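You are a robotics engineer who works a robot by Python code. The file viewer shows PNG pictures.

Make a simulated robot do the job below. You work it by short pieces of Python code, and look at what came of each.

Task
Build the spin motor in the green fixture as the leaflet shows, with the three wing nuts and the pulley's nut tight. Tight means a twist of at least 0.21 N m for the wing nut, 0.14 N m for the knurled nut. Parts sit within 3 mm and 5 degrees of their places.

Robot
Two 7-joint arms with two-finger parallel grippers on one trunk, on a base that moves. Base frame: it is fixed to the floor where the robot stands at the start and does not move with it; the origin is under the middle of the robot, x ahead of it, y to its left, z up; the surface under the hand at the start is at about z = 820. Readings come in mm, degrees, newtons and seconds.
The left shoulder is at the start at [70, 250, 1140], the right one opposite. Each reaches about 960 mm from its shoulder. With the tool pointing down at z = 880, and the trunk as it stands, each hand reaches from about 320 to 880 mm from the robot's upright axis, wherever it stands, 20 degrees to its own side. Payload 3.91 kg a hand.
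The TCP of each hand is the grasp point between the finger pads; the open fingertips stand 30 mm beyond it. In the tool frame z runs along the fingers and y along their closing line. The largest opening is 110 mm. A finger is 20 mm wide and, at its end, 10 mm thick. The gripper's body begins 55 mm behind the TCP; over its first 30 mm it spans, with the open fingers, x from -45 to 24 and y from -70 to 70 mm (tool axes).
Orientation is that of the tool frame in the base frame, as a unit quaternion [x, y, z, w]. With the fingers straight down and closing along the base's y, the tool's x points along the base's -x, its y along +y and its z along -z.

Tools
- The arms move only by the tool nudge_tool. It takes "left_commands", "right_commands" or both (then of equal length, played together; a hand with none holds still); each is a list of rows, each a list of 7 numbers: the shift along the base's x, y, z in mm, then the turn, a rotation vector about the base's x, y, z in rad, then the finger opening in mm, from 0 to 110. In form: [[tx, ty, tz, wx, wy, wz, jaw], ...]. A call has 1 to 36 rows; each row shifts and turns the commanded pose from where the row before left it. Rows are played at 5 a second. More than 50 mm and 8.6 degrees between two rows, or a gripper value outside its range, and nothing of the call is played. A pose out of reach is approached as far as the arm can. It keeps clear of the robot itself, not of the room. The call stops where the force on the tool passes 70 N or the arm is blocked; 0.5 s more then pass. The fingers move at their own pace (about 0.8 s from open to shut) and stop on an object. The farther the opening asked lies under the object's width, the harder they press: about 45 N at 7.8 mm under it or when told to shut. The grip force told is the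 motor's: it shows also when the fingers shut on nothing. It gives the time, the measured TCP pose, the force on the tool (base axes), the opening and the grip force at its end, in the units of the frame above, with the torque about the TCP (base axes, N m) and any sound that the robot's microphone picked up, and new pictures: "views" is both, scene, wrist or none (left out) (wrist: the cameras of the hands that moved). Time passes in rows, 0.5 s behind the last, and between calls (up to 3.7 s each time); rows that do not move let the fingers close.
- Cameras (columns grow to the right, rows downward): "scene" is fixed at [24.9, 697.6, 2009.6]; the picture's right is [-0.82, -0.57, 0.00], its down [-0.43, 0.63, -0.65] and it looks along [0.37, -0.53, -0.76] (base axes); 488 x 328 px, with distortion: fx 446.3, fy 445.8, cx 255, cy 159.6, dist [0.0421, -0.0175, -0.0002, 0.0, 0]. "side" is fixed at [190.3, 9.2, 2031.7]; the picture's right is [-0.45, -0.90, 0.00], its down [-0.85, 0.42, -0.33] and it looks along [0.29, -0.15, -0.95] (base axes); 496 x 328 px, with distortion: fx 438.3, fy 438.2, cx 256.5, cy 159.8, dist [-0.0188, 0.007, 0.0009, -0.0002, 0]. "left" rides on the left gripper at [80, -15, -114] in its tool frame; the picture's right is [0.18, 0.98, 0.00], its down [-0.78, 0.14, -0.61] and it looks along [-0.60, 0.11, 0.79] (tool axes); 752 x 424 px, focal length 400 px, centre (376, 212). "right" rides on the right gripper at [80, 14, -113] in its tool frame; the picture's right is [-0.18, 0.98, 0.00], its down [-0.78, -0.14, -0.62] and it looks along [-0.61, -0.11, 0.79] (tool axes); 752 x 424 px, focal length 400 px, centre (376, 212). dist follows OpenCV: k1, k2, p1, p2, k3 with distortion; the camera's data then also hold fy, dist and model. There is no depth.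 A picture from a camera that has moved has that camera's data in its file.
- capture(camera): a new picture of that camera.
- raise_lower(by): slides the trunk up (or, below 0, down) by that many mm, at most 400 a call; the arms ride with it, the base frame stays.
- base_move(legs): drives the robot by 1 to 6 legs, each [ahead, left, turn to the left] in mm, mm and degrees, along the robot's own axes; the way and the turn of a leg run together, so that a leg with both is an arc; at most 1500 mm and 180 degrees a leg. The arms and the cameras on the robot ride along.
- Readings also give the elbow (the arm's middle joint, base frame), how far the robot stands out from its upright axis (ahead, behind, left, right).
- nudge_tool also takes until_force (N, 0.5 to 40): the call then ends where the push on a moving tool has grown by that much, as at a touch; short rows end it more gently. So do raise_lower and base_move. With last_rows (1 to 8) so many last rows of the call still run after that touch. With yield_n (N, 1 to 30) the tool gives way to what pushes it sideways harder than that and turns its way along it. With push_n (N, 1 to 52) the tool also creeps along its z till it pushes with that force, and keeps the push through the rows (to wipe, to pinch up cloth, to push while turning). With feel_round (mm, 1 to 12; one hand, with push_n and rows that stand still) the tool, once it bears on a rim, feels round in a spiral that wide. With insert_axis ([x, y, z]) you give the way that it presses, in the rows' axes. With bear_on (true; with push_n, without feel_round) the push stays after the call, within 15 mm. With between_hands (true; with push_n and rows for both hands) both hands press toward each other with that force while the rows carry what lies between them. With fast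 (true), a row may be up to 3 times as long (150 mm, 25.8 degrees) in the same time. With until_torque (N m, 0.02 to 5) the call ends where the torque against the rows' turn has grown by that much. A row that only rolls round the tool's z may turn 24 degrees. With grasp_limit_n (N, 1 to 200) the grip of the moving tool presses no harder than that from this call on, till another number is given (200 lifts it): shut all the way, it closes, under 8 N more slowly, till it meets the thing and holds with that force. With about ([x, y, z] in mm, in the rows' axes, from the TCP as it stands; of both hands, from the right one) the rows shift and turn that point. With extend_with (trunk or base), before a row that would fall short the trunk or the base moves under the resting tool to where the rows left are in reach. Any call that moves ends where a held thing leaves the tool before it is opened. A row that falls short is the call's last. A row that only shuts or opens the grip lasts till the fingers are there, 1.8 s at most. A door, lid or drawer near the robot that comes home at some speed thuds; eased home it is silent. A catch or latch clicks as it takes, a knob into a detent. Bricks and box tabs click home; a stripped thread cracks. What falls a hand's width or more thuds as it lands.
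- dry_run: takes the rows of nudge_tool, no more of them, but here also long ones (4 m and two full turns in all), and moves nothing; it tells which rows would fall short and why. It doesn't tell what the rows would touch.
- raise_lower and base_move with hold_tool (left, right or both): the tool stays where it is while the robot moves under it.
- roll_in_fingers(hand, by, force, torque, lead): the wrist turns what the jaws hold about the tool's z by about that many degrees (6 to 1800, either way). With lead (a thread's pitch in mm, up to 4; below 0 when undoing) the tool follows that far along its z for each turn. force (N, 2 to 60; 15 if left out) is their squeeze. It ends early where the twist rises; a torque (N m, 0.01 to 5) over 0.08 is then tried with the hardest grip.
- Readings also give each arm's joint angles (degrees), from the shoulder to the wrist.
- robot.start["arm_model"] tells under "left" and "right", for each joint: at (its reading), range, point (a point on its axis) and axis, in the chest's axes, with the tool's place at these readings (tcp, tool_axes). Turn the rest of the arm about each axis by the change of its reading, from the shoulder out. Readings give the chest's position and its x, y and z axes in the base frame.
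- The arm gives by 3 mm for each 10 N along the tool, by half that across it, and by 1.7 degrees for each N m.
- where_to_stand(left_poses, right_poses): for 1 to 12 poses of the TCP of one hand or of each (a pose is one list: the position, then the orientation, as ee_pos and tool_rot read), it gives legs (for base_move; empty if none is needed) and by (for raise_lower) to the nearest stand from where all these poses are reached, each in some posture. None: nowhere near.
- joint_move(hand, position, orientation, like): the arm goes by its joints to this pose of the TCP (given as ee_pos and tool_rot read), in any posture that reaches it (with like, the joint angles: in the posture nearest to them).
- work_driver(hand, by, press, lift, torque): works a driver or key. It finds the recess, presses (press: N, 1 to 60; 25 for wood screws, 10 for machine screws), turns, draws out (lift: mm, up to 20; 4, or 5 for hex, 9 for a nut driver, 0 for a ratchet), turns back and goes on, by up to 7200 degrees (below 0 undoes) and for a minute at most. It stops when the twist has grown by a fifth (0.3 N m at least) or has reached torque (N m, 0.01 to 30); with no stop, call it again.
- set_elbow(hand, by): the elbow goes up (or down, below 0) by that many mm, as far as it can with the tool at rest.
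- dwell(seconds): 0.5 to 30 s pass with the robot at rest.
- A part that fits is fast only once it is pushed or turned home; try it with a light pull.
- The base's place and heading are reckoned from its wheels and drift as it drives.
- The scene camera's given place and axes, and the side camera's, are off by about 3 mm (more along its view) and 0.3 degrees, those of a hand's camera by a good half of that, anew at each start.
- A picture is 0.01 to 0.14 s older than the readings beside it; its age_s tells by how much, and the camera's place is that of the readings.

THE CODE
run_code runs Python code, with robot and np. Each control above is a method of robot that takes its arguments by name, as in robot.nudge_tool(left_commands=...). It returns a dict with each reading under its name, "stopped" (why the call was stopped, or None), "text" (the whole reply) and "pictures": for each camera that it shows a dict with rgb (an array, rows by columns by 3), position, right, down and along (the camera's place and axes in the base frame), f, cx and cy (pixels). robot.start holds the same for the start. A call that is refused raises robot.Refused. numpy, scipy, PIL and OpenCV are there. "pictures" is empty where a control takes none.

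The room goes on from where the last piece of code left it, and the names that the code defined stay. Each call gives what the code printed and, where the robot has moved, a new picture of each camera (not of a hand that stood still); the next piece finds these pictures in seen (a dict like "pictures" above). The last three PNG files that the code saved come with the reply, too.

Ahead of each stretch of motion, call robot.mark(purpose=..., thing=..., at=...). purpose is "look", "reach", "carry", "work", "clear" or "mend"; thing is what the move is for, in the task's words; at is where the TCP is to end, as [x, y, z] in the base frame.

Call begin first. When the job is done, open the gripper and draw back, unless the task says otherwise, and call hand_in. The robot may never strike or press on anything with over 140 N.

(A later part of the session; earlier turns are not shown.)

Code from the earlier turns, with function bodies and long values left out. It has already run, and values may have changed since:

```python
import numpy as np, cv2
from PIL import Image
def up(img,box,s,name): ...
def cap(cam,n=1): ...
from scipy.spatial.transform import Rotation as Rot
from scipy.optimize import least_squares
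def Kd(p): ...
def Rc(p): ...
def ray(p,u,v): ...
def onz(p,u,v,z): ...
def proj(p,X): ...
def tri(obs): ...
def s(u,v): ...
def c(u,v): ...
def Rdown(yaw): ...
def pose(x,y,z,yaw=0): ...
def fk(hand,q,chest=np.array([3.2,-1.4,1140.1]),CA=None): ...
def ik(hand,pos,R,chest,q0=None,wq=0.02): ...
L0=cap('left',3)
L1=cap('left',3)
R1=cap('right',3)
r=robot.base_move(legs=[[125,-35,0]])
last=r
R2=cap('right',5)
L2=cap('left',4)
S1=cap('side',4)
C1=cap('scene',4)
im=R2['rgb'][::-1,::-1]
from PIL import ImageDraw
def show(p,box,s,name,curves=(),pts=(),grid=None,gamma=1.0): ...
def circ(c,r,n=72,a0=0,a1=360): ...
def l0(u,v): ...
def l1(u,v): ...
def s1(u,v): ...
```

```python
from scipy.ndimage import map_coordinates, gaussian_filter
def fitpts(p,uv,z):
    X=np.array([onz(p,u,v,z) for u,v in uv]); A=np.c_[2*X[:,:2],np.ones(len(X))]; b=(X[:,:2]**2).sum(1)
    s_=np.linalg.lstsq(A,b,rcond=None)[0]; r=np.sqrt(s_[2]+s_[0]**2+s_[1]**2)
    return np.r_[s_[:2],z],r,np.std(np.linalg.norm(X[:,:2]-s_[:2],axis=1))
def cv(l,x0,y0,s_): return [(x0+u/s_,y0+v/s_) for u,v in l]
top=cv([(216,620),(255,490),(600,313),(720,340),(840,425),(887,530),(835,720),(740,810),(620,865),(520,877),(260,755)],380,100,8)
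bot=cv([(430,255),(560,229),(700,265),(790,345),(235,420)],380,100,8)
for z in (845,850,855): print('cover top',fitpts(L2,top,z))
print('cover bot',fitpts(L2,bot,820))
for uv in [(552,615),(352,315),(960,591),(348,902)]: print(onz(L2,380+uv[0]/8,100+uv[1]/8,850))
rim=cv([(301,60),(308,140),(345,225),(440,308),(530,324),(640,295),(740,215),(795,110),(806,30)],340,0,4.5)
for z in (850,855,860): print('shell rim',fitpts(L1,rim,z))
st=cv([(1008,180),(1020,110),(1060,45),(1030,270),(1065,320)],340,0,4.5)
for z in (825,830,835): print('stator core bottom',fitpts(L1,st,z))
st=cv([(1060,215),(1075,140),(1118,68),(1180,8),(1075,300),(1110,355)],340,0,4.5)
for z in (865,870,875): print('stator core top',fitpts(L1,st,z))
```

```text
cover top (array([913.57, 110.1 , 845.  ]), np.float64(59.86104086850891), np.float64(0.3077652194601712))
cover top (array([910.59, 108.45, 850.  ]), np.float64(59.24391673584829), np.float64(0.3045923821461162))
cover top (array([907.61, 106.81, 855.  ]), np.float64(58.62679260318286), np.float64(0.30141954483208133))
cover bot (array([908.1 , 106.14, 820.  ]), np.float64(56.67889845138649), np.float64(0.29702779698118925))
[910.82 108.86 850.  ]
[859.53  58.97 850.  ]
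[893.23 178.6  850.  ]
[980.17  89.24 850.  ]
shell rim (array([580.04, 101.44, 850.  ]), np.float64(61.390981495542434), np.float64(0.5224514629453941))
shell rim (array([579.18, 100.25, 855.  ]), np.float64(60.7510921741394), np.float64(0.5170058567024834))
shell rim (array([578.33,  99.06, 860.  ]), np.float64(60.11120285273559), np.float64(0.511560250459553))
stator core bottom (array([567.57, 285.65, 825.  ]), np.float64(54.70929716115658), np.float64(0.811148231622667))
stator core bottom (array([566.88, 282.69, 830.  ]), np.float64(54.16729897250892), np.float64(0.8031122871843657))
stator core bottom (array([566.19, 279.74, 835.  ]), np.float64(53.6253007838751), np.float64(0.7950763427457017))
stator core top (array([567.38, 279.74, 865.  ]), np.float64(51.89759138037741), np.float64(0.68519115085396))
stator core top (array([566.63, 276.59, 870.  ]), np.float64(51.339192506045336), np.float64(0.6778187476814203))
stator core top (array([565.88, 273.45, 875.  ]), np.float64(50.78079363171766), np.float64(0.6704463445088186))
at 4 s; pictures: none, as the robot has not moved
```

```python
ST={}; JAW={'left':110.,'right':110.}; LOG=[]
def upd(r):
    global last
    last=r
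    for k,v in r.items():
        if k not in('pictures','text'): ST[k]=v
    return r
upd(last)
def pos(h): return np.array(ST[h+'_ee_pos'],float)
def rot(h): return Rot.from_quat(ST[h+'_tool_rot'])
def ypr(h):
    D=rot(h)*Rdown(0).inv(); z=rot(h).apply([0,0,1]); x=D.apply([1,0,0])
    return np.degrees(np.arctan2(x[1],x[0])),np.degrees(z[:2])
def brief(r,hs=('left','right')):
    for h in hs:
        y,t=ypr(h)
        print(f"{h}: t={r['time_s']} p={pos(h)} yaw={y:.1f} lean={t} F={np.array(r[h+'_ft_force'])} M={np.array(r[h+'_moment'])} gap={r[h+'_finger_gap']} grip={r[h+'_grip_force']} q={np.array(r[h+'_joint angles']).round(0)}")
    known=('time_s','left_','right_','trunk','robot x','stands','chest')
    ex=[l for l in r['text'].split('\n') if not l.startswith(known) or 'mean' in l]
    if ex: print('  >>',' | '.join(ex))
    if r['stopped']: print('  STOPPED:',r['stopped'])
CMD={h:[pos(h),rot(h)] for h in('left','right')}
def sync(h): CMD[h]=[pos(h),rot(h)]
def plan(h,wps,v=45.,w=8.0,blend=25.,start=None,jaw0=None,ease=True):
    """wps: list of (pos, Rot or None, jaw or None). Smooth path, returns rows."""
    p0,R0=start if start else CMD[h]; j0=JAW[h] if jaw0 is None else jaw0
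    Ps=[np.array(p0,float)];Rs=[R0];Js=[j0]
    for p,R,j in wps:
        Ps.append(np.array(p,float));Rs.append(Rs[-1] if R is None else R);Js.append(Js[-1] if j is None else j)
    rv=[(Rs[i+1]*Rs[i].inv()).as_rotvec() for i in range(len(wps))]
    d=np.array([max(np.linalg.norm(Ps[i+1]-Ps[i])/v,np.degrees(np.linalg.norm(rv[i]))/w,1e-3) for i in range(len(wps))])
    cs=np.r_[0,np.cumsum(d)]; Ltot=cs[-1]
    ramp=1.5 if ease else 0
    n=int(np.ceil(Ltot+ramp)) if Ltot>0.35 else 1
    if ease and n>2:
        wt=np.ones(n); wt[0]=wt[-1]=0.4
        if n>4: wt[1]=wt[-2]=0.85
    else: wt=np.ones(n)
    ss=np.r_[0,np.cumsum(wt)]/wt.sum()*Ltot
    def at(s_):
        s_=min(max(s_,0),Ltot); i=min(np.searchsorted(cs,s_,side='right')-1,len(d)-1); t=(s_-cs[i])/d[i]
        return Ps[i]+(Ps[i+1]-Ps[i])*t,Rot.from_rotvec(rv[i]*t)*Rs[i],Js[i]+(Js[i+1]-Js[i])*t
    rows=[];pp,Rp=Ps[0],Rs[0]
    for s_ in ss[1:]:
        p,R,j=at(s_)
        b=min(blend/v,s_,Ltot-s_)
        if b>0: p=(p+at(s_-b)[0]+at(s_+b)[0]+at(s_-b/2)[0]+at(s_+b/2)[0])/5
        rows.append(list(p-pp)+list((R*Rp.inv()).as_rotvec())+[float(np.clip(j,0,110))]);pp,Rp=p,R
    return rows
def play(left=None,right=None,quiet=False,**kw):
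    if left is not None and right is not None:
        n=max(len(left),len(right))
        left=list(left)+[[0]*6+[left[-1][6]]]*(n-len(left)); right=list(right)+[[0]*6+[right[-1][6]]]*(n-len(right))
    a={}
    for h,rows in(('left',left),('right',right)):
        if rows is not None: a[h+'_commands']=[[float(x) for x in q] for q in rows]
    r=upd(robot.nudge_tool(**a,**kw))
    for h,rows in(('left',left),('right',right)):
        if rows is None: continue
        JAW[h]=rows[-1][6]
        if r['stopped'] or any(k in kw for k in('push_n','yield_n','about')): sync(h)
        else:
            for q in rows: CMD[h]=[CMD[h][0]+np.array(q[:3]),Rot.from_rotvec(q[3:6])*CMD[h][1]]
    if not quiet: brief(r,[h for h,x in(('left',left),('right',right)) if x is not None])
    return r
def go(h,wps,v=45.,w=8.0,blend=25.,ease=True,**kw): return play(**{h:plan(h,wps,v,w,blend,ease=ease)},**kw)
def dry(h,wps,**kw):
    print(robot.dry_run(**{h+'_commands':[[float(x) for x in q] for q in plan(h,wps,**kw)]})['text'])
def hcap(h,n=3):
    p=cap(h,n); p['tcp']=pos(h); p['R']=rot(h); p['cmd']=(CMD[h][0].copy(),CMD[h][1]); p['gap']=ST[h+'_finger_gap']; p['hand']=h; return p
R2['tcp']=pos('right');R2['R']=rot('right');L2['tcp']=pos('left');L2['R']=rot('left')
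wp=[((429,-213,1000),Rdown(-16),60)]
dry('right',wp)
robot.mark(purpose='reach',thing='first bearing',at=[429,-213,870])
go('right',wp)
R3=hcap('right'); show(R3,(0,0,752,260),2.4,'a.png',grid=20)
```

```text
right hand would fall short: row 7, 8, 9 (row 7: joint 4 at its end (1 is at the shoulder); short by 40.0 mm and 2.0 degrees; the last pose is in reach with the trunk moved by 100.0 mm; with extend_with the robot looks for a place from which the rows are in reach)
right: t=6.0 p=[ 475.2 -265.3 1064.9] yaw=-11.3 lean=[-0.23  0.02] F=[ 0.9  0.4 -0.2] M=[ 0.   -0.01 -0.02] gap=68.0 grip=0.0 q=[ 73.  61. -72. 144. -92.  98. -87.]
  >> right hand out of reach, approached as far as the arm can: row 7 (row 7: joint 4 at its end (1 is at the shoulder); short by 41.0 mm and 2.0 degrees) | right joints allow a turn about the tool's z of: [260.0, -80.0]
at 6 s; pictures: scene, right, side, a.png
```

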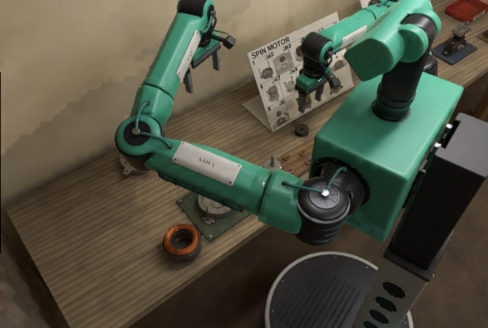

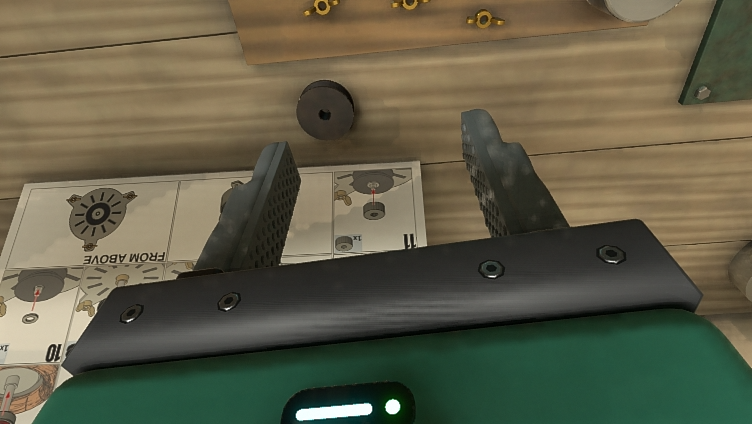

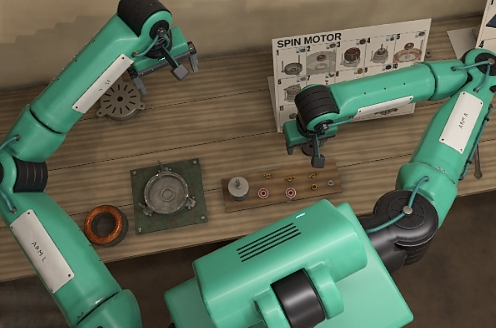

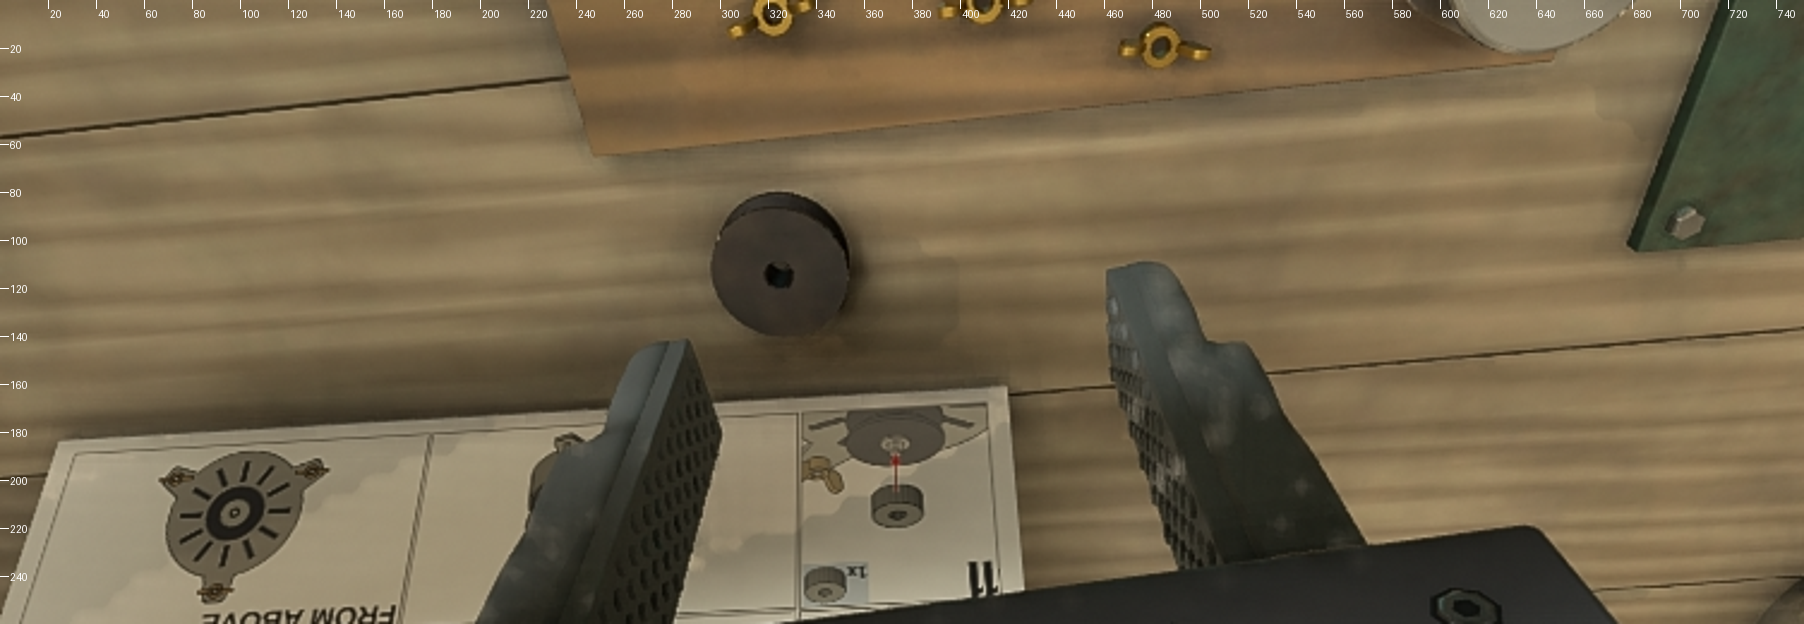

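```python
sync('right')
def drytext(left=None,right=None):
    a={}
    if left is not None and right is not None:
        n=max(len(left),len(right))
        left=list(left)+[[0]*6+[left[-1][6]]]*(n-len(left)); right=list(right)+[[0]*6+[right[-1][6]]]*(n-len(right))
    for h,rows in(('left',left),('right',right)):
        if rows is not None: a[h+'_commands']=[[float(x) for x in q] for q in rows]
    return robot.dry_run(**a)['text']
def go(h,wps,v=45.,w=8.0,blend=25.,ease=True,check=True,**kw):
    rows=plan(h,wps,v,w,blend,ease=ease)
    if check:
        t=drytext(**{h:rows})
        if 'short' in t and 'would fall short' in t: raise RuntimeError(t)
    r=play(**{h:rows},**kw)
    if 'out of reach' in r['text']: sync(h)
    return r
wp=[((462,-240,975),Rdown(-15),56),((431,-213,920),Rdown(-16),50)]
dry('right',wp)
go('right',wp)
R4=hcap('right'); show(R4,(0,0,752,260),2.4,'a.png',grid=20)
```

```text
every row is in reach
right: t=7.9 p=[ 428.7 -210.8  919.2] yaw=-16.2 lean=[ 0.1  -0.13] F=[ 0.7  0.1 -0.5] M=[ 0.   -0.03  0.  ] gap=50.3 grip=0.0 q=[  56.   50.  -89.  143. -123.   92.  -72.]
  >> right joints allow a turn about the tool's z of: [260.0, -120.0]
at 8 s; pictures: scene, right, side, a.png
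```

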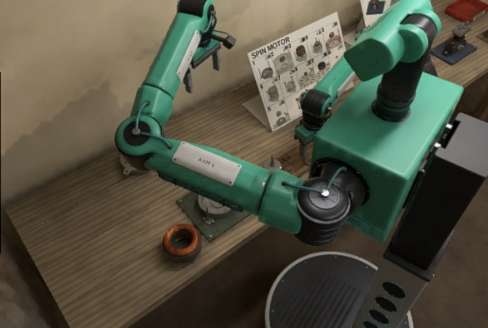

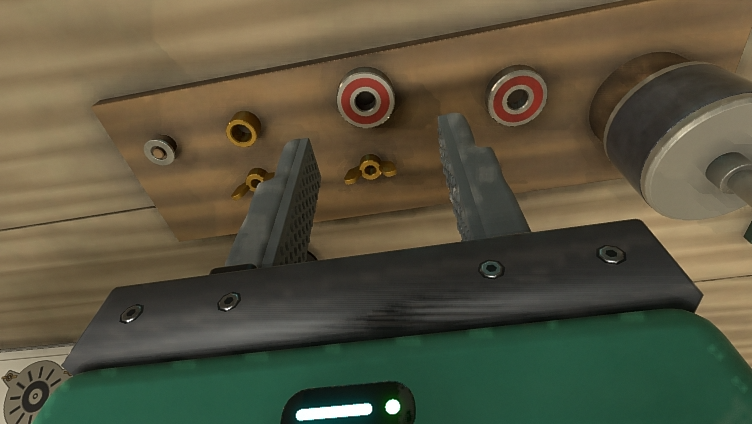

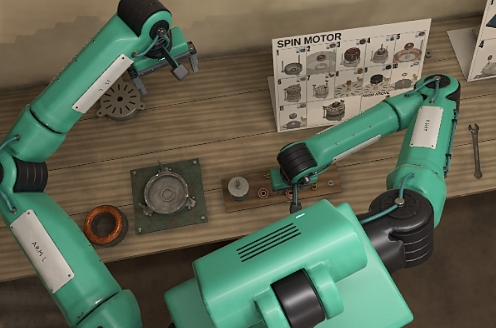

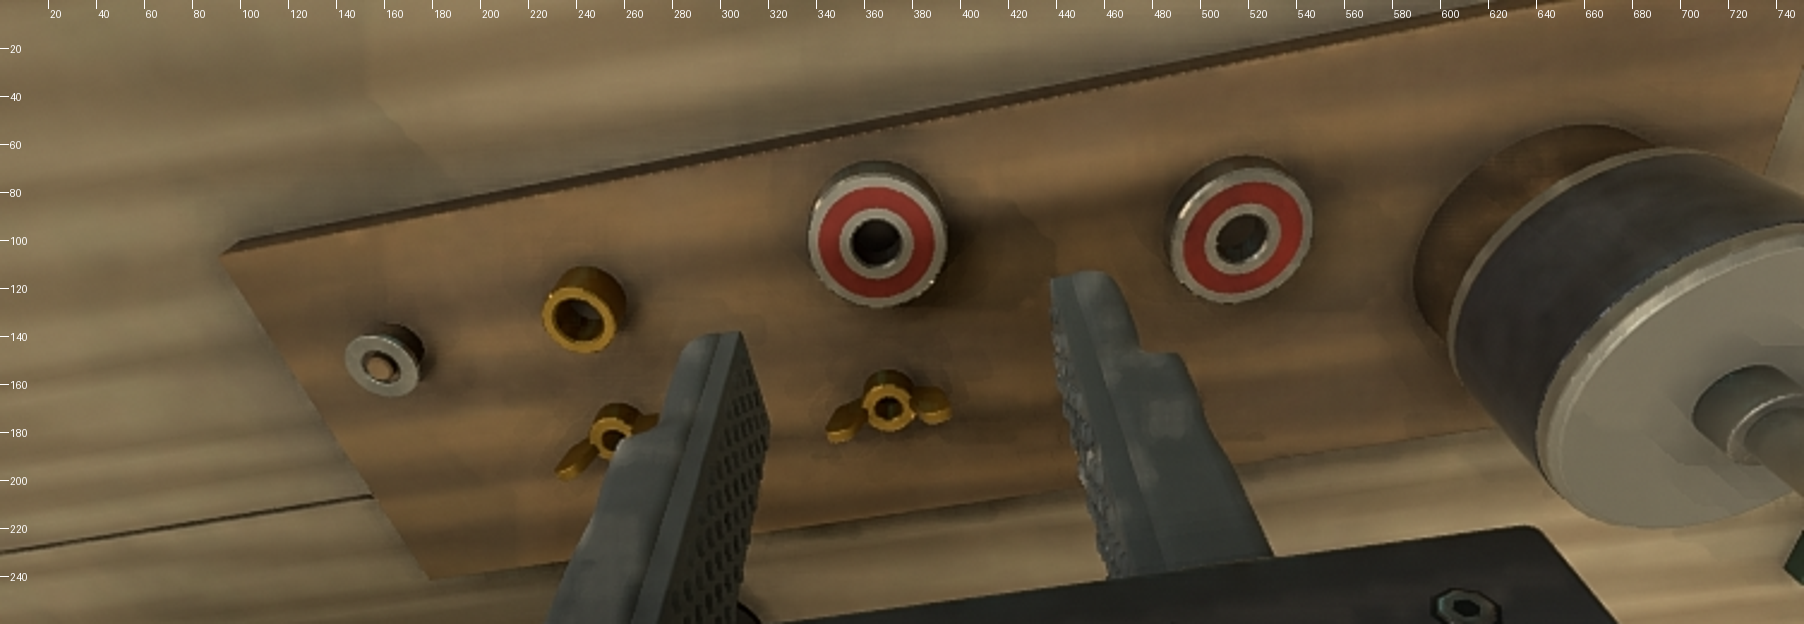

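```python
sync('right')
def tool2base(p,X): return p['tcp']+p['R'].apply(X)
def tips(p,gap):
    return [tool2base(p,[x,sy*gap/2,z]) for x in(10,-10) for sy in(1,-1) for z in (30,)]
for p in (R2,R3,R4,L2):
    Rm=p['R'].as_matrix(); print(Rm.T@(p['position']-p['tcp']), (Rc(p)@Rm).round(4).ravel().tolist())
a=show(R4,(270,100,500,200),7,None,pts=tips(R4,50.3),grid=10)
b=show(R3,(250,95,500,200),6.5,None,pts=tips(R3,68),grid=10)
a.save('a.png');b.save('b.png')
show(R2,(190,90,570,210),4.5,'c.png',pts=tips(R2,110.2),grid=10)
```

```text
[  80.23   14.03 -114.41] [-0.1793, 0.9838, 0.0014, -0.776, -0.1405, -0.6149, -0.6048, -0.1113, 0.7886]
[  81.12   14.4  -112.58] [-0.1776, 0.9841, -0.0011, -0.7749, -0.1405, -0.6163, -0.6066, -0.1086, 0.7875]
[  79.02   12.79 -113.4 ] [-0.1756, 0.9845, 0.002, -0.7779, -0.1375, -0.6132, -0.6034, -0.1093, 0.7899]
[  80.05  -14.47 -113.51] [0.1774, 0.9841, 0.0005, -0.7749, 0.14, -0.6164, -0.6067, 0.109, 0.7874]
at 8 s; pictures: a.png, b.png, c.png
```

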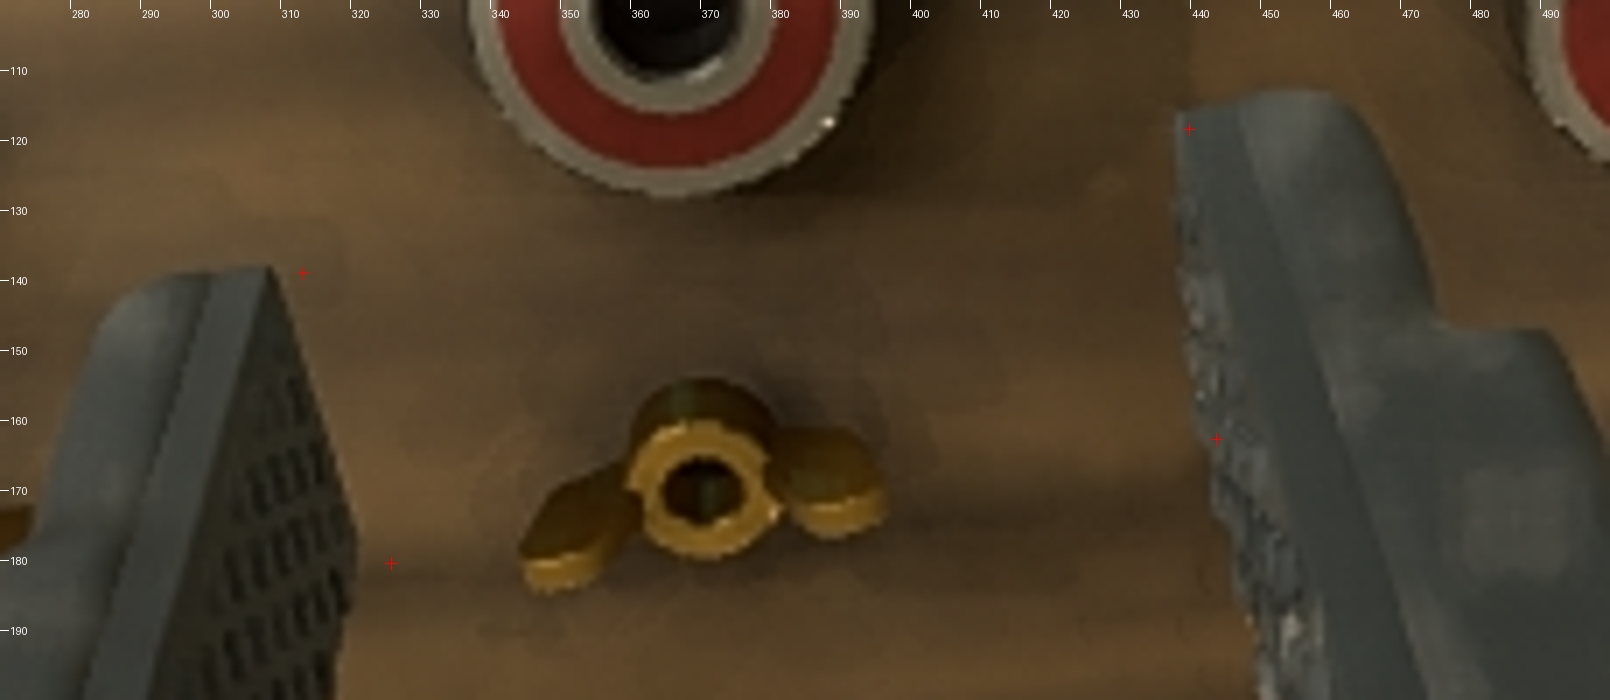

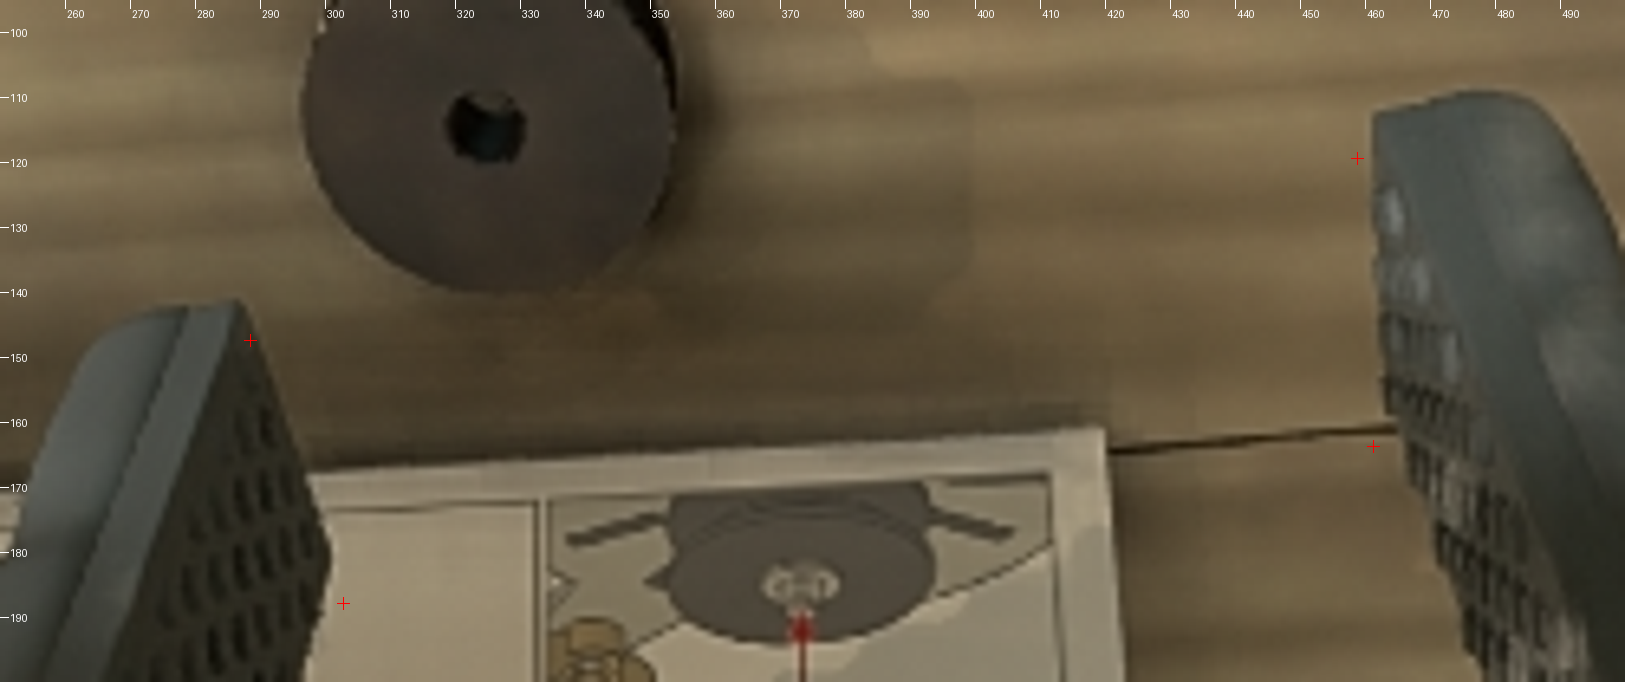

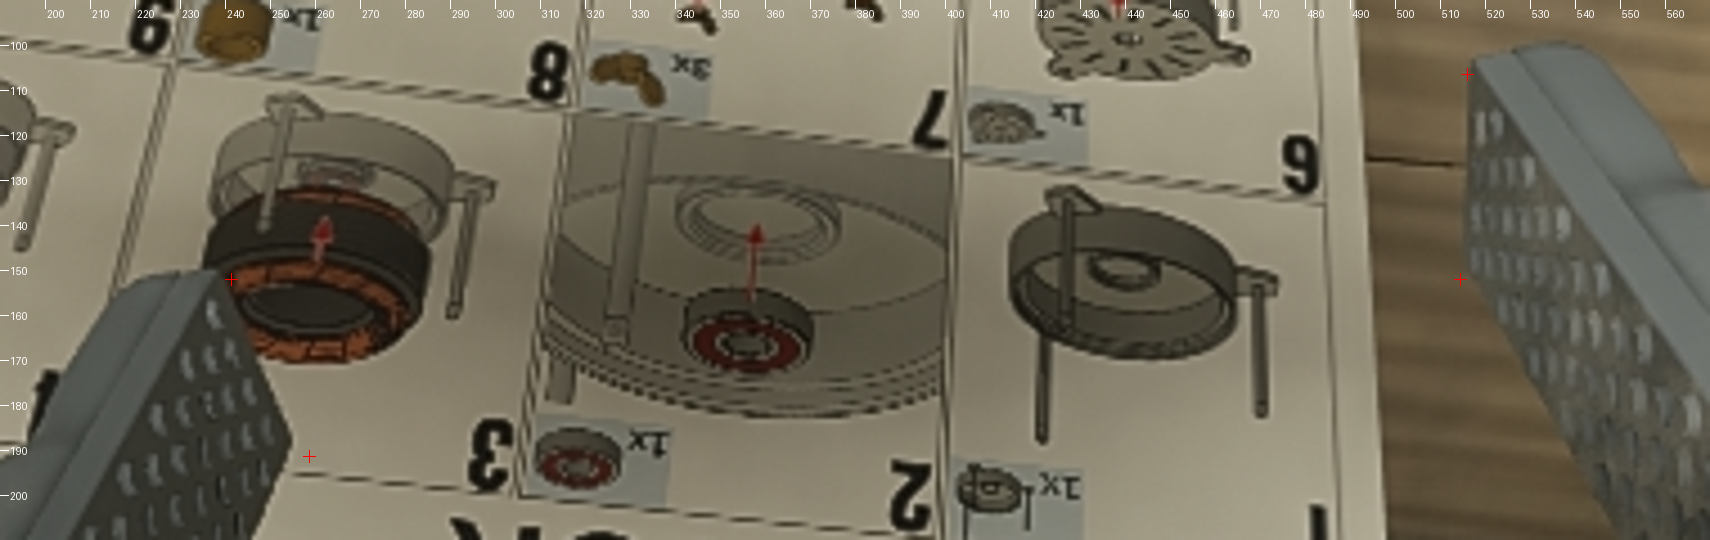

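```python
for i in range(3):
    r=robot.capture(camera='right'); p=r['pictures']['right']; print(p['position'],p['along'].round(4).tolist(),r.get('right_ee_pos'),r.get('right_tool_rot'),r.get('time_s'))
print(ST['right_ee_pos'],ST['right_tool_rot'],R4['position'])
NOM={'right':(np.array([80.1,14.0,-113.4]),np.array([[-0.1778,0.9841,0],[-0.776,-0.140,-0.615],[-0.6052,-0.1094,0.7885]])),
     'left':(np.array([80.1,-14.5,-113.5]),np.array([[0.1778,0.9841,0],[-0.776,0.140,-0.615],[-0.6052,0.1094,0.7885]]))}
for h in NOM:
    u,s_,vt=np.linalg.svd(NOM[h][1]); NOM[h]=(NOM[h][0],u@vt)
def ptool(h,X,cal):
    t,Rm=NOM[h]; Rm=Rot.from_rotvec(cal[3:6]).as_matrix()@Rm
    Y=(np.atleast_2d(X)-(t+cal[:3]))@Rm.T
    return np.c_[376+399.6*Y[:,0]/Y[:,2],212+399.6*Y[:,1]/Y[:,2]]
FO={'right':[(110.2,10,-1,238.2,149.8),(110.2,-10,-1,254.8,187.5),(110.2,10,1,516.8,103.2),(110.2,-10,1,515.2,149),
 (68,10,-1,286.8,141),(68,-10,-1,301,180.5),(68,10,1,461.2,112.5),(50.3,10,-1,308.4,137.8),(50.3,-10,-1,321,177),(50.3,10,1,438,115.8)]}
def fres(h,cal,e):
    o=np.array(FO[h]); X=np.c_[o[:,1]*(1+e[1]/10),o[:,2]*(o[:,0]/2+e[0]),np.full(len(o),30+e[2])]
    return (ptool(h,X,cal)-o[:,3:5]).ravel()
f=lambda x:np.r_[fres('right',x[:6],x[6:])/0.4,x[:3]/1.5,x[3:6]/0.002,x[6:]/0.5]
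r=least_squares(f,np.zeros(9)); print(r.x[:3],np.degrees(r.x[3:6]),r.x[6:],fres('right',r.x[:6],r.x[6:]))
```

```text
[ 356.2 -176.2 1032.4] [0.5503, -0.2752, -0.7884] None None None
[ 356.2 -176.2 1032.4] [0.5503, -0.2752, -0.7884] None None None
[ 356.2 -176.2 1032.4] [0.5503, -0.2752, -0.7884] None None None
[428.7, -210.8, 919.2] [0.141, 0.99, -0.001, 0.001] [ 356.2 -176.2 1032.4]
[-1.08  0.18 -1.4 ] [ 0.04 -0.01  0.1 ] [ 0.86 -0.28  0.16] [-0.38 -0.61  0.09  0.22  0.17  0.13 -0.01 -0.94  0.42  0.08  0.15  0.17 -0.25  0.03 -0.05 -0.2  -0.08  0.66 -0.05  0.51]
at 8 s; pictures: none, as the robot has not moved
```

```python
CAL={'right':r.x[:6].copy(),'left':np.zeros(6)}
def fix(p,h=None,wc=0.5):
    """camera with the calibrated mount; tool pose = mean of the reading and of the camera's own reading"""
    h=h or p['hand']; t,Rm=NOM[h]; q=dict(p)
    raw=p.get('raw',{k:p[k] for k in('position','right','down','along')}); q['raw']=raw
    Rt_c=Rot.from_matrix(Rc(raw).T@Rm)
    Rt=Rot.from_rotvec((Rt_c*p['R'].inv()).as_rotvec()*wc)*p['R']
    tc=np.array(raw['position'])-Rt_c.apply(t); tcp=wc*tc+(1-wc)*p['tcp']
    cal=CAL[h]; Rm2=Rot.from_rotvec(cal[3:6]).as_matrix()@Rm
    q['position']=tcp+Rt.apply(t+cal[:3]); A=Rm2@Rt.as_matrix().T
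    q['right'],q['down'],q['along']=A; q['T']=tcp; q['RT']=Rt; q['hand']=h
    return q
def edges(p,c,r,chan=None,pol=0,w=2.5,n=72,a0=0,a1=360,thr=2.0,sig=0.6):
    img=p['rgb'].astype(float); g=img@np.array(chan if chan is not None else [1/3,1/3,1/3]); g=gaussian_filter(g,sig)
    q=proj(p,circ(c,r,n,a0,a1)); q2=proj(p,circ(c,r+0.2,n,a0,a1))
    t=proj(p,circ(c,r,n,a0+.5,a1+.5))-q; t/=np.linalg.norm(t,axis=1)[:,None]; nr=np.c_[t[:,1],-t[:,0]]; nr*=np.sign(((q2-q)*nr).sum(1))[:,None]
    s_=np.arange(-w,w+.01,.1); out=[]
    for a,b in zip(q,nr):
        xy=a+s_[:,None]*b
        if xy.min()<1 or xy[:,0].max()>img.shape[1]-1 or xy[:,1].max()>img.shape[0]-1: continue
        f=lambda o:map_coordinates(g,[xy[:,1]-.5+o*b[1],xy[:,0]-.5+o*b[0]],order=1)
        d=f(.6)-f(-.6); d=np.abs(d) if pol==0 else d*pol
        i=np.argmax(d)
        if d[i]>thr and 0<i<len(d)-1: out.append(xy[i])
    return np.array(out)
def onzs(p,uv,z):
    K,d=Kd(p); x=cv2.undistortPoints(np.array(uv,float)[:,None,:],K,d)[:,0]
    w=np.c_[x,np.ones(len(x))]@Rc(p); o=np.array(p['position']); return o+w*((z-o[2])/w[:,2])[:,None]
def fitc(p,c,r,it=3,fixr=False,**kw):
    c=np.array(c,float); w=kw.pop('w',2.5)
    for k in range(it):
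        uv=edges(p,c,r,w=w if k==0 else min(w,1.8),**kw); X=onzs(p,uv,c[2])[:,:2]
        if fixr: s_=least_squares(lambda x:np.linalg.norm(X-x,axis=1)-r,c[:2],loss='soft_l1',f_scale=.15); c[:2]=s_.x
        else: s_=least_squares(lambda x:np.linalg.norm(X-x[:2],axis=1)-x[2],np.r_[c[:2],r],loss='soft_l1',f_scale=.15); c[:2]=s_.x[:2]; r=s_.x[2]
    return c,round(float(r),2),round(float(np.std(s_.fun)),2),len(uv)
R3=fix(R3);R4=fix(R4);R2=fix(R2,'right')
print(R4['T'],R3['T'])
RED=[1,-1,0]
for nm,uv in(('B',(365.3,101)),('A',(517.5,97.5))):
  for z in (834,838,842):
    c0=onz(R4,*uv,z); print(nm,z,fitc(R4,c0,12,chan=RED,pol=-1),fitc(R4,c0,7.6,chan=RED,pol=1),fitc(R4,c0,14.5,pol=-1))
for k,o in {'w2':[(R4,370.5,170),(R3,409.7,2),(S1,70+1318/6,140+233/6)],'w3':[(R4,255.3,183),(R3,322,6),(S1,70+1459/6,140+212/6)],
 'traycorner':[(R4,179,241.7),(R3,247,65)],'brgB':[(R4,365.3,101),(S1,70+1325/6,140+317/6)]}.items(): print(k,tri(o),tri(o[:2]))
print('leaf BR',tri([(R4,0,0),(R4,0,0)]) if 0 else '')
show(R4,(130,55,410,210),6,'a.png',grid=10)
```

```text
[ 428.92 -211.5   919.11] [ 474.85 -264.97 1064.56]
B 834 (array([ 428.98, -218.13,  834.  ]), 12.59, 0.1, 72) (array([ 428.98, -218.12,  834.  ]), 8.07, 0.1, 72) (array([ 429.02, -217.99,  834.  ]), 14.9, 0.28, 71)
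B 838 (array([ 427.54, -217.28,  838.  ]), 12.34, 0.1, 72) (array([ 427.54, -217.27,  838.  ]), 7.91, 0.09, 72) (array([ 427.58, -217.13,  838.  ]), 14.6, 0.28, 71)
B 842 (array([ 426.1 , -216.43,  842.  ]), 12.08, 0.09, 72) (array([ 426.1 , -216.41,  842.  ]), 7.75, 0.09, 72) (array([ 426.14, -216.29,  842.  ]), 14.3, 0.27, 71)
A 834 (array([ 463.16, -146.44,  834.  ]), 12.57, 0.1, 72) (array([ 463.14, -146.46,  834.  ]), 8.03, 0.1, 72) (array([ 462.68, -146.6 ,  834.  ]), 15.15, 0.25, 72)
A 838 (array([ 461.03, -147.02,  838.  ]), 12.32, 0.1, 72) (array([ 461.02, -147.04,  838.  ]), 7.87, 0.1, 72) (array([ 460.57, -147.19,  838.  ]), 14.85, 0.24, 72)
A 842 (array([ 458.9, -147.6,  842. ]), 12.07, 0.1, 72) (array([ 458.89, -147.62,  842.  ]), 7.71, 0.1, 72) (array([ 458.45, -147.77,  842.  ]), 14.54, 0.24, 72)
w2 (array([ 466.69, -234.03,  835.02]), [0.27, 0.33, 0.59]) (array([ 466.92, -234.28,  834.96]), [0.0, 0.0])
w3 (array([ 444.36, -298.38,  837.32]), [0.88, 0.04, 0.92]) (array([ 444.02, -298.7 ,  837.13]), [0.42, 0.42])
traycorner (array([ 463.1 , -380.22,  830.15]), [0.0, 0.0]) (array([ 463.1 , -380.22,  830.15]), [0.0, 0.0])
brgB (array([ 428.85, -217.88,  833.2 ]), [0.24, 0.24]) (array([ 428.85, -217.88,  833.2 ]), [0.24, 0.24])
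leaf BR
at 8 s; pictures: a.png
```

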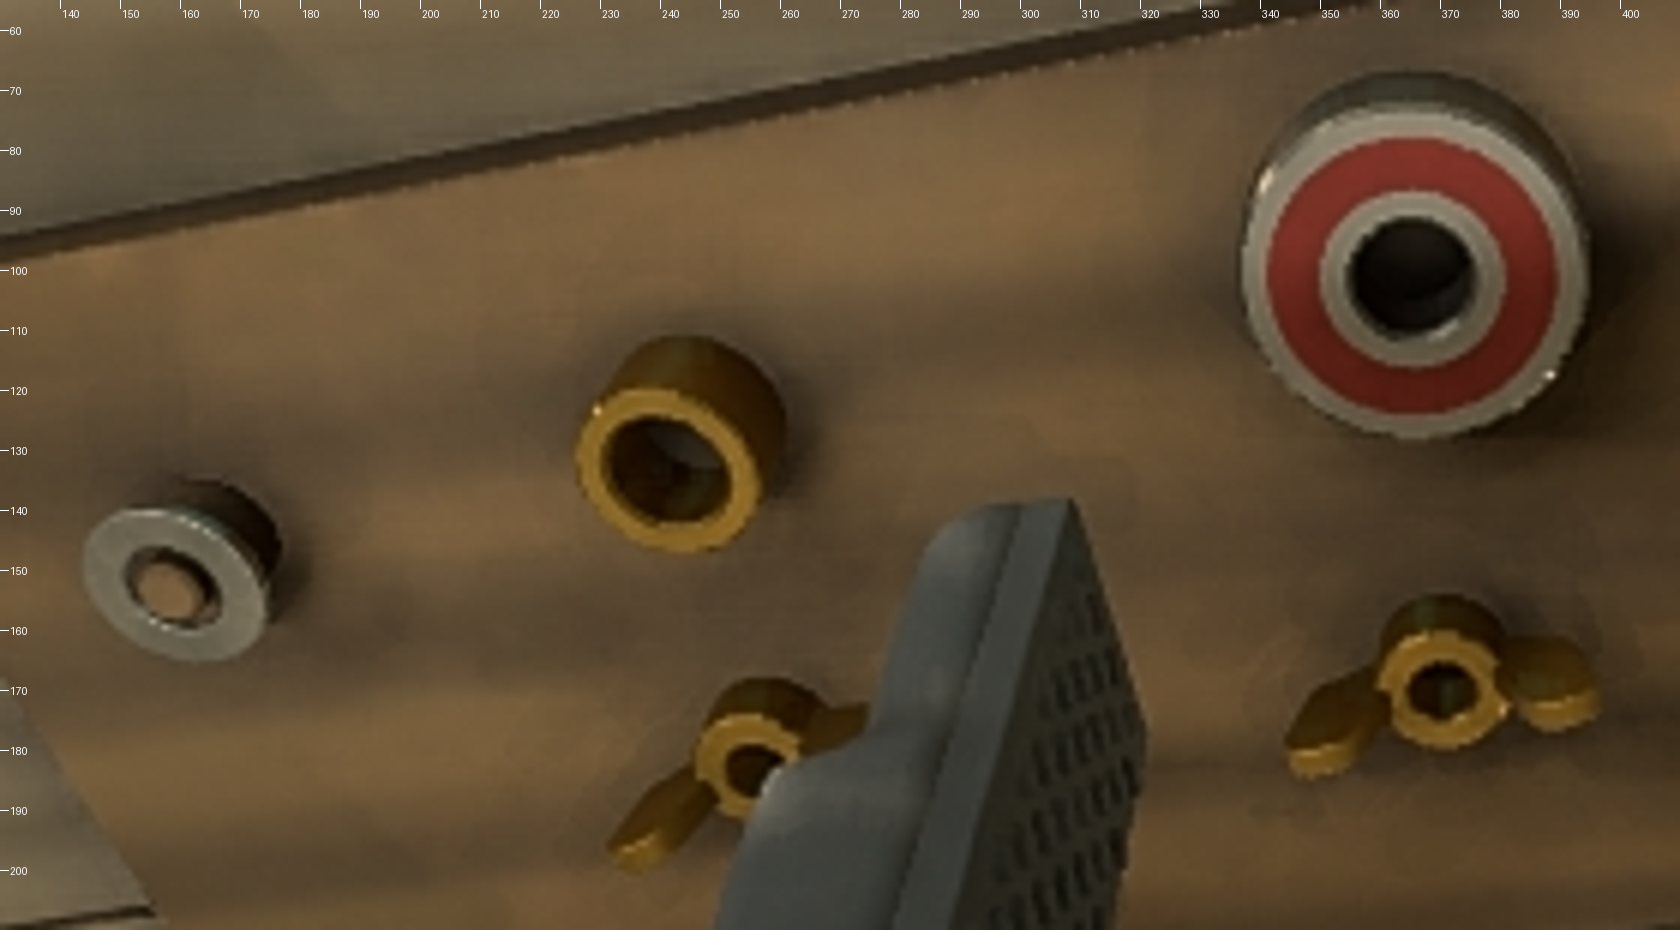

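```python
def rel(h,d): return CMD[h][0]+np.array(d,float)
d=np.array([428.6,-217.9,860.8])-R4['T']
go('right',[(rel('right',[d[0],d[1],d[2]+22]),Rdown(-16),44),(rel('right',d),None,42)],v=25,blend=8)
R5=fix(hcap('right')); print(R5['T'],CMD['right'][0])
def intool(p,X): return p['RT'].inv().apply(np.array(X)-p['T'])
for z in (833,835,837):
    c0=np.array([428.6,-217.9,z]); a=fitc(R5,c0,12.5,chan=RED,pol=-1,w=5); b=fitc(R4,c0,12.5,chan=RED,pol=-1); print(a,b,intool(R5,a[0]))
show(R5,(270,80,500,220),7,'a.png',curves=[circ([428.6,-217.9,835],15)],grid=10)
```

```text
right: t=9.1 p=[ 429.2 -218.8  860.6] yaw=-15.5 lean=[-0.24 -0.08] F=[-0.6  1.1 -0.6] M=[ 0.    0.   -0.01] gap=42.0 grip=0.0 q=[  51.   51.  -93.  137. -131.   86.  -76.]
  >> right joints allow a turn about the tool's z of: [280.0, -120.0]
[ 429.42 -219.08  859.94] [ 428.38 -217.2   860.89]
(array([ 430.67, -218.92,  833.  ]), 12.7, 0.07, 72) (array([ 429.34, -218.35,  833.  ]), 12.65, 0.1, 72) [-1.25  0.56 26.94]
(array([ 429.64, -218.43,  835.  ]), 12.52, 0.07, 72) (array([ 428.62, -217.92,  835.  ]), 12.52, 0.1, 72) [-0.12  0.75 24.94]
(array([ 428.61, -217.94,  837.  ]), 12.34, 0.07, 72) (array([ 427.9, -217.5,  837. ]), 12.4, 0.09, 72) [ 1.01  0.93 22.94]
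at 9 s; pictures: scene, right, side, a.png
```

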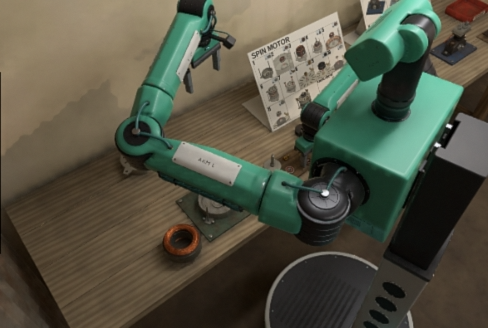

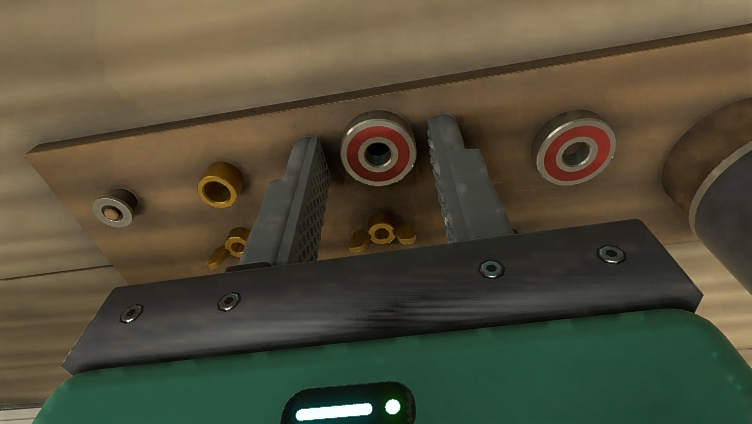

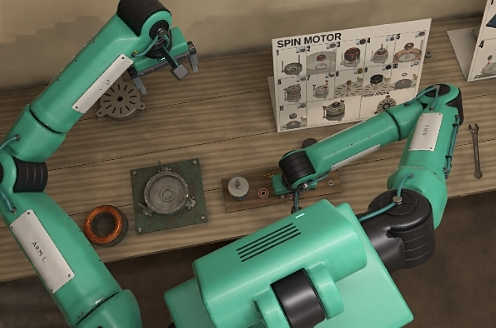

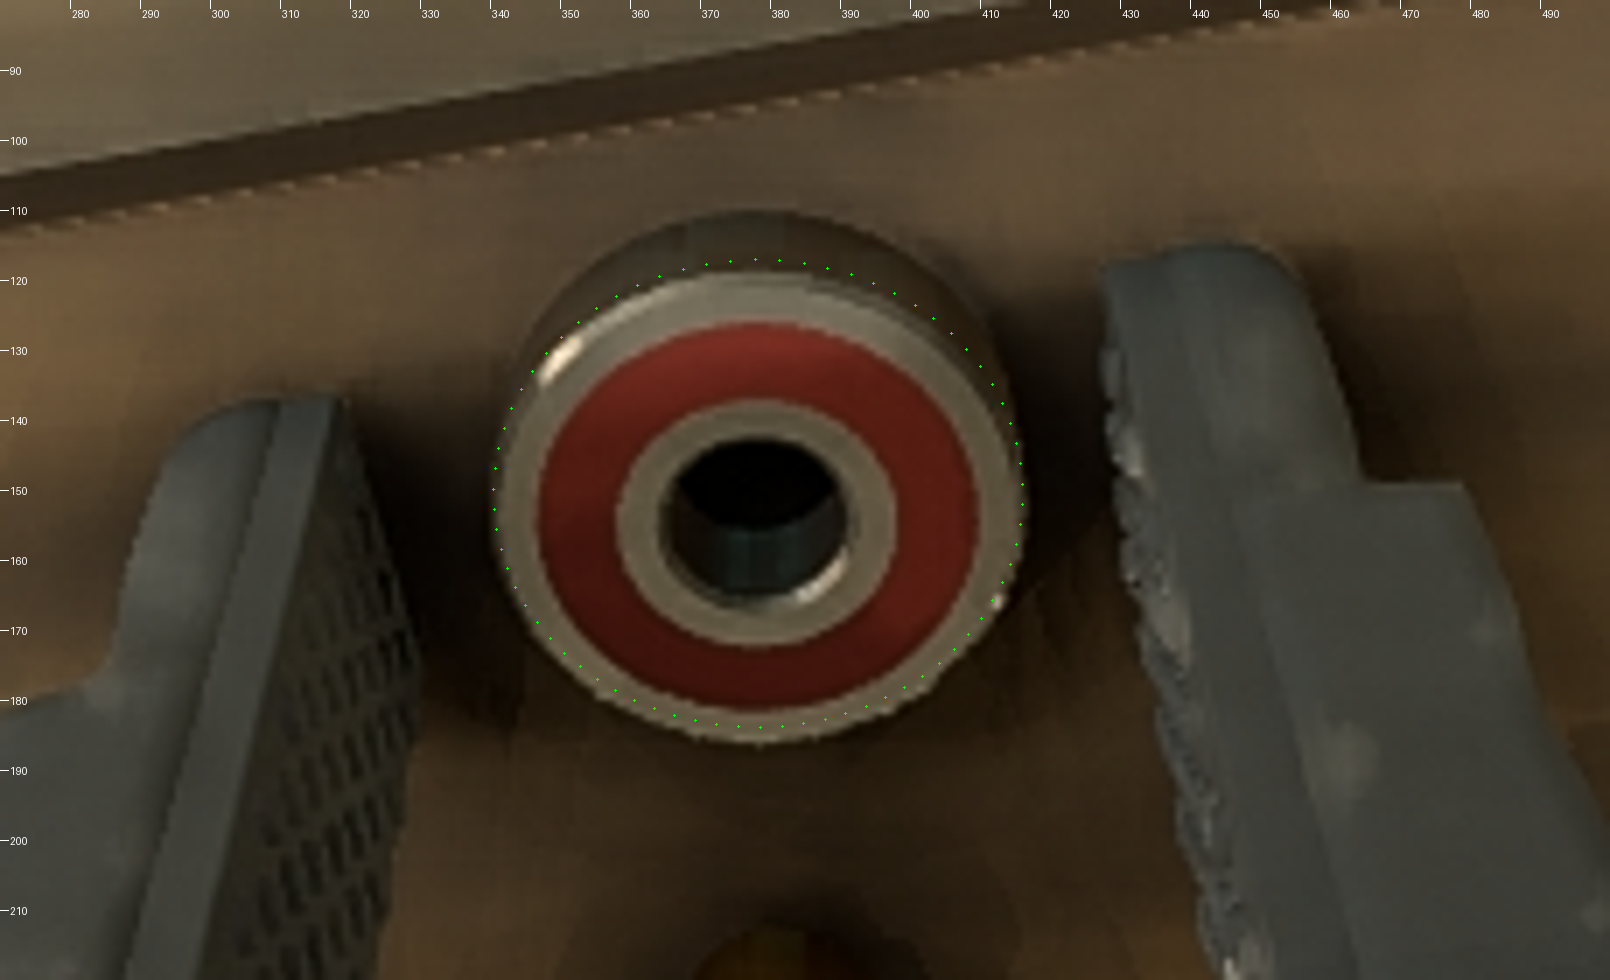

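```python
def grip(h,j,n=1,**kw):
    return play(**{h:[[0,0,0,0,0,0,j]]*n},**kw)
def go2(lw,rw,v=45.,w=8.,blend=25.,lv=None,rv=None,ldelay=0,rdelay=0,**kw):
    a=[[0]*6+[JAW['left']]]*ldelay+plan('left',lw,lv or v,w,blend); b=[[0]*6+[JAW['right']]]*rdelay+plan('right',rw,rv or v,w,blend)
    t=drytext(a,b)
    if 'would fall short' in t: raise RuntimeError(t)
    r=play(a,b,**kw)
    if 'out of reach' in r['text']: sync('left');sync('right')
    return r
go('right',[(rel('right',[0.2,0.7,0.6]),None,38)],quiet=True)
grip('right',0)
R6=fix(hcap('right'))
def held(p,ztool,r,c0=(0,0),**kw):
    """fit a circle in the tool frame, at depth ztool; returns x,y in the tool frame and r"""
    q=toolcam(p); c,r,e,n=fitc(q,[-c0[0],c0[1],-ztool],r,**kw); return np.array([-c[0],c[1],ztool]),r,e,n
def toolcam(p):
    """the camera in a frame fixed to the tool, turned like the base at yaw 0 (x=-tool x, y=tool y, z=-tool z)"""
    h=p['hand']; t,Rm=NOM[h]; cal=CAL[h]; F=np.diag([-1.,1,-1]); q=dict(p)
    q['position']=F@(t+cal[:3]); q['right'],q['down'],q['along']=(Rot.from_rotvec(cal[3:6]).as_matrix()@Rm)@F; return q
for zt in (24.5,25.5,26.5): print(held(R6,zt,12.5,chan=RED,pol=-1,w=5))
robot.mark(purpose='carry',thing='first bearing',at=[578,96,864])
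go2([((570,315,1050),Rdown(-16),110)],[(rel('right',[0,0,35]),None,0),((510,-185,985),None,0),((560,-40,1005),None,0),((578,96,985),None,0),((578,96,955),None,0)],lv=36)
R7=fix(hcap('right')); L3=hcap('left')
for zt in (24.5,25.5,26.5): print(held(R7,zt,12.5,chan=RED,pol=-1,w=5))
show(R7,(200,0,560,220),4.5,'a.png',grid=10)
```

```text
right: t=10.3 p=[ 427.6 -218.   861.3] yaw=-16.1 lean=[0.03 0.23] F=[ 0.4 -0.3  1.2] M=[-0.02  0.01  0.01] gap=28.6 grip=45.3 q=[  50.   52.  -93.  138. -132.   86.  -76.]
  >> left_mean force: [-0.15, 0.12, -0.01] | right_mean force: [0.26, -0.35, 0.96] | right joints allow a turn about the tool's z of: [280.0, -120.0]
(array([ 0.68, -0.07, 24.5 ]), 12.44, 0.08, 72)
(array([ 0.12, -0.18, 25.5 ]), 12.53, 0.08, 72)
(array([-0.44, -0.28, 26.5 ]), 12.62, 0.08, 72)
left: t=14.1 p=[ 570.3  316.3 1049.6] yaw=-16.1 lean=[ 0.31 -0.28] F=[-0.2  0.   0.1] M=[-0.01 -0.01  0.01] gap=109.8 grip=0.1 q=[  85.   74.  -86.  126.  -92.   89. -144.]
right: t=14.1 p=[578.3  94.1 954.2] yaw=-16.2 lean=[0.15 0.21] F=[ 0.  -0.4 -0.4] M=[0.01 0.02 0.01] gap=28.8 grip=44.5 q=[  70.    2.  -86.   96. -110.   95.  -72.]
  >> left joints allow a turn about the tool's z of: [20.0, -310.0] | right joints allow a turn about the tool's z of: [250.0, -100.0]
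(array([ 0.67, -0.08, 24.5 ]), 12.4, 0.08, 72)
(array([ 0.11, -0.19, 25.5 ]), 12.49, 0.08, 72)
(array([-0.45, -0.29, 26.5 ]), 12.58, 0.08, 72)
at 14 s; pictures: scene, right, left, side, a.png
```

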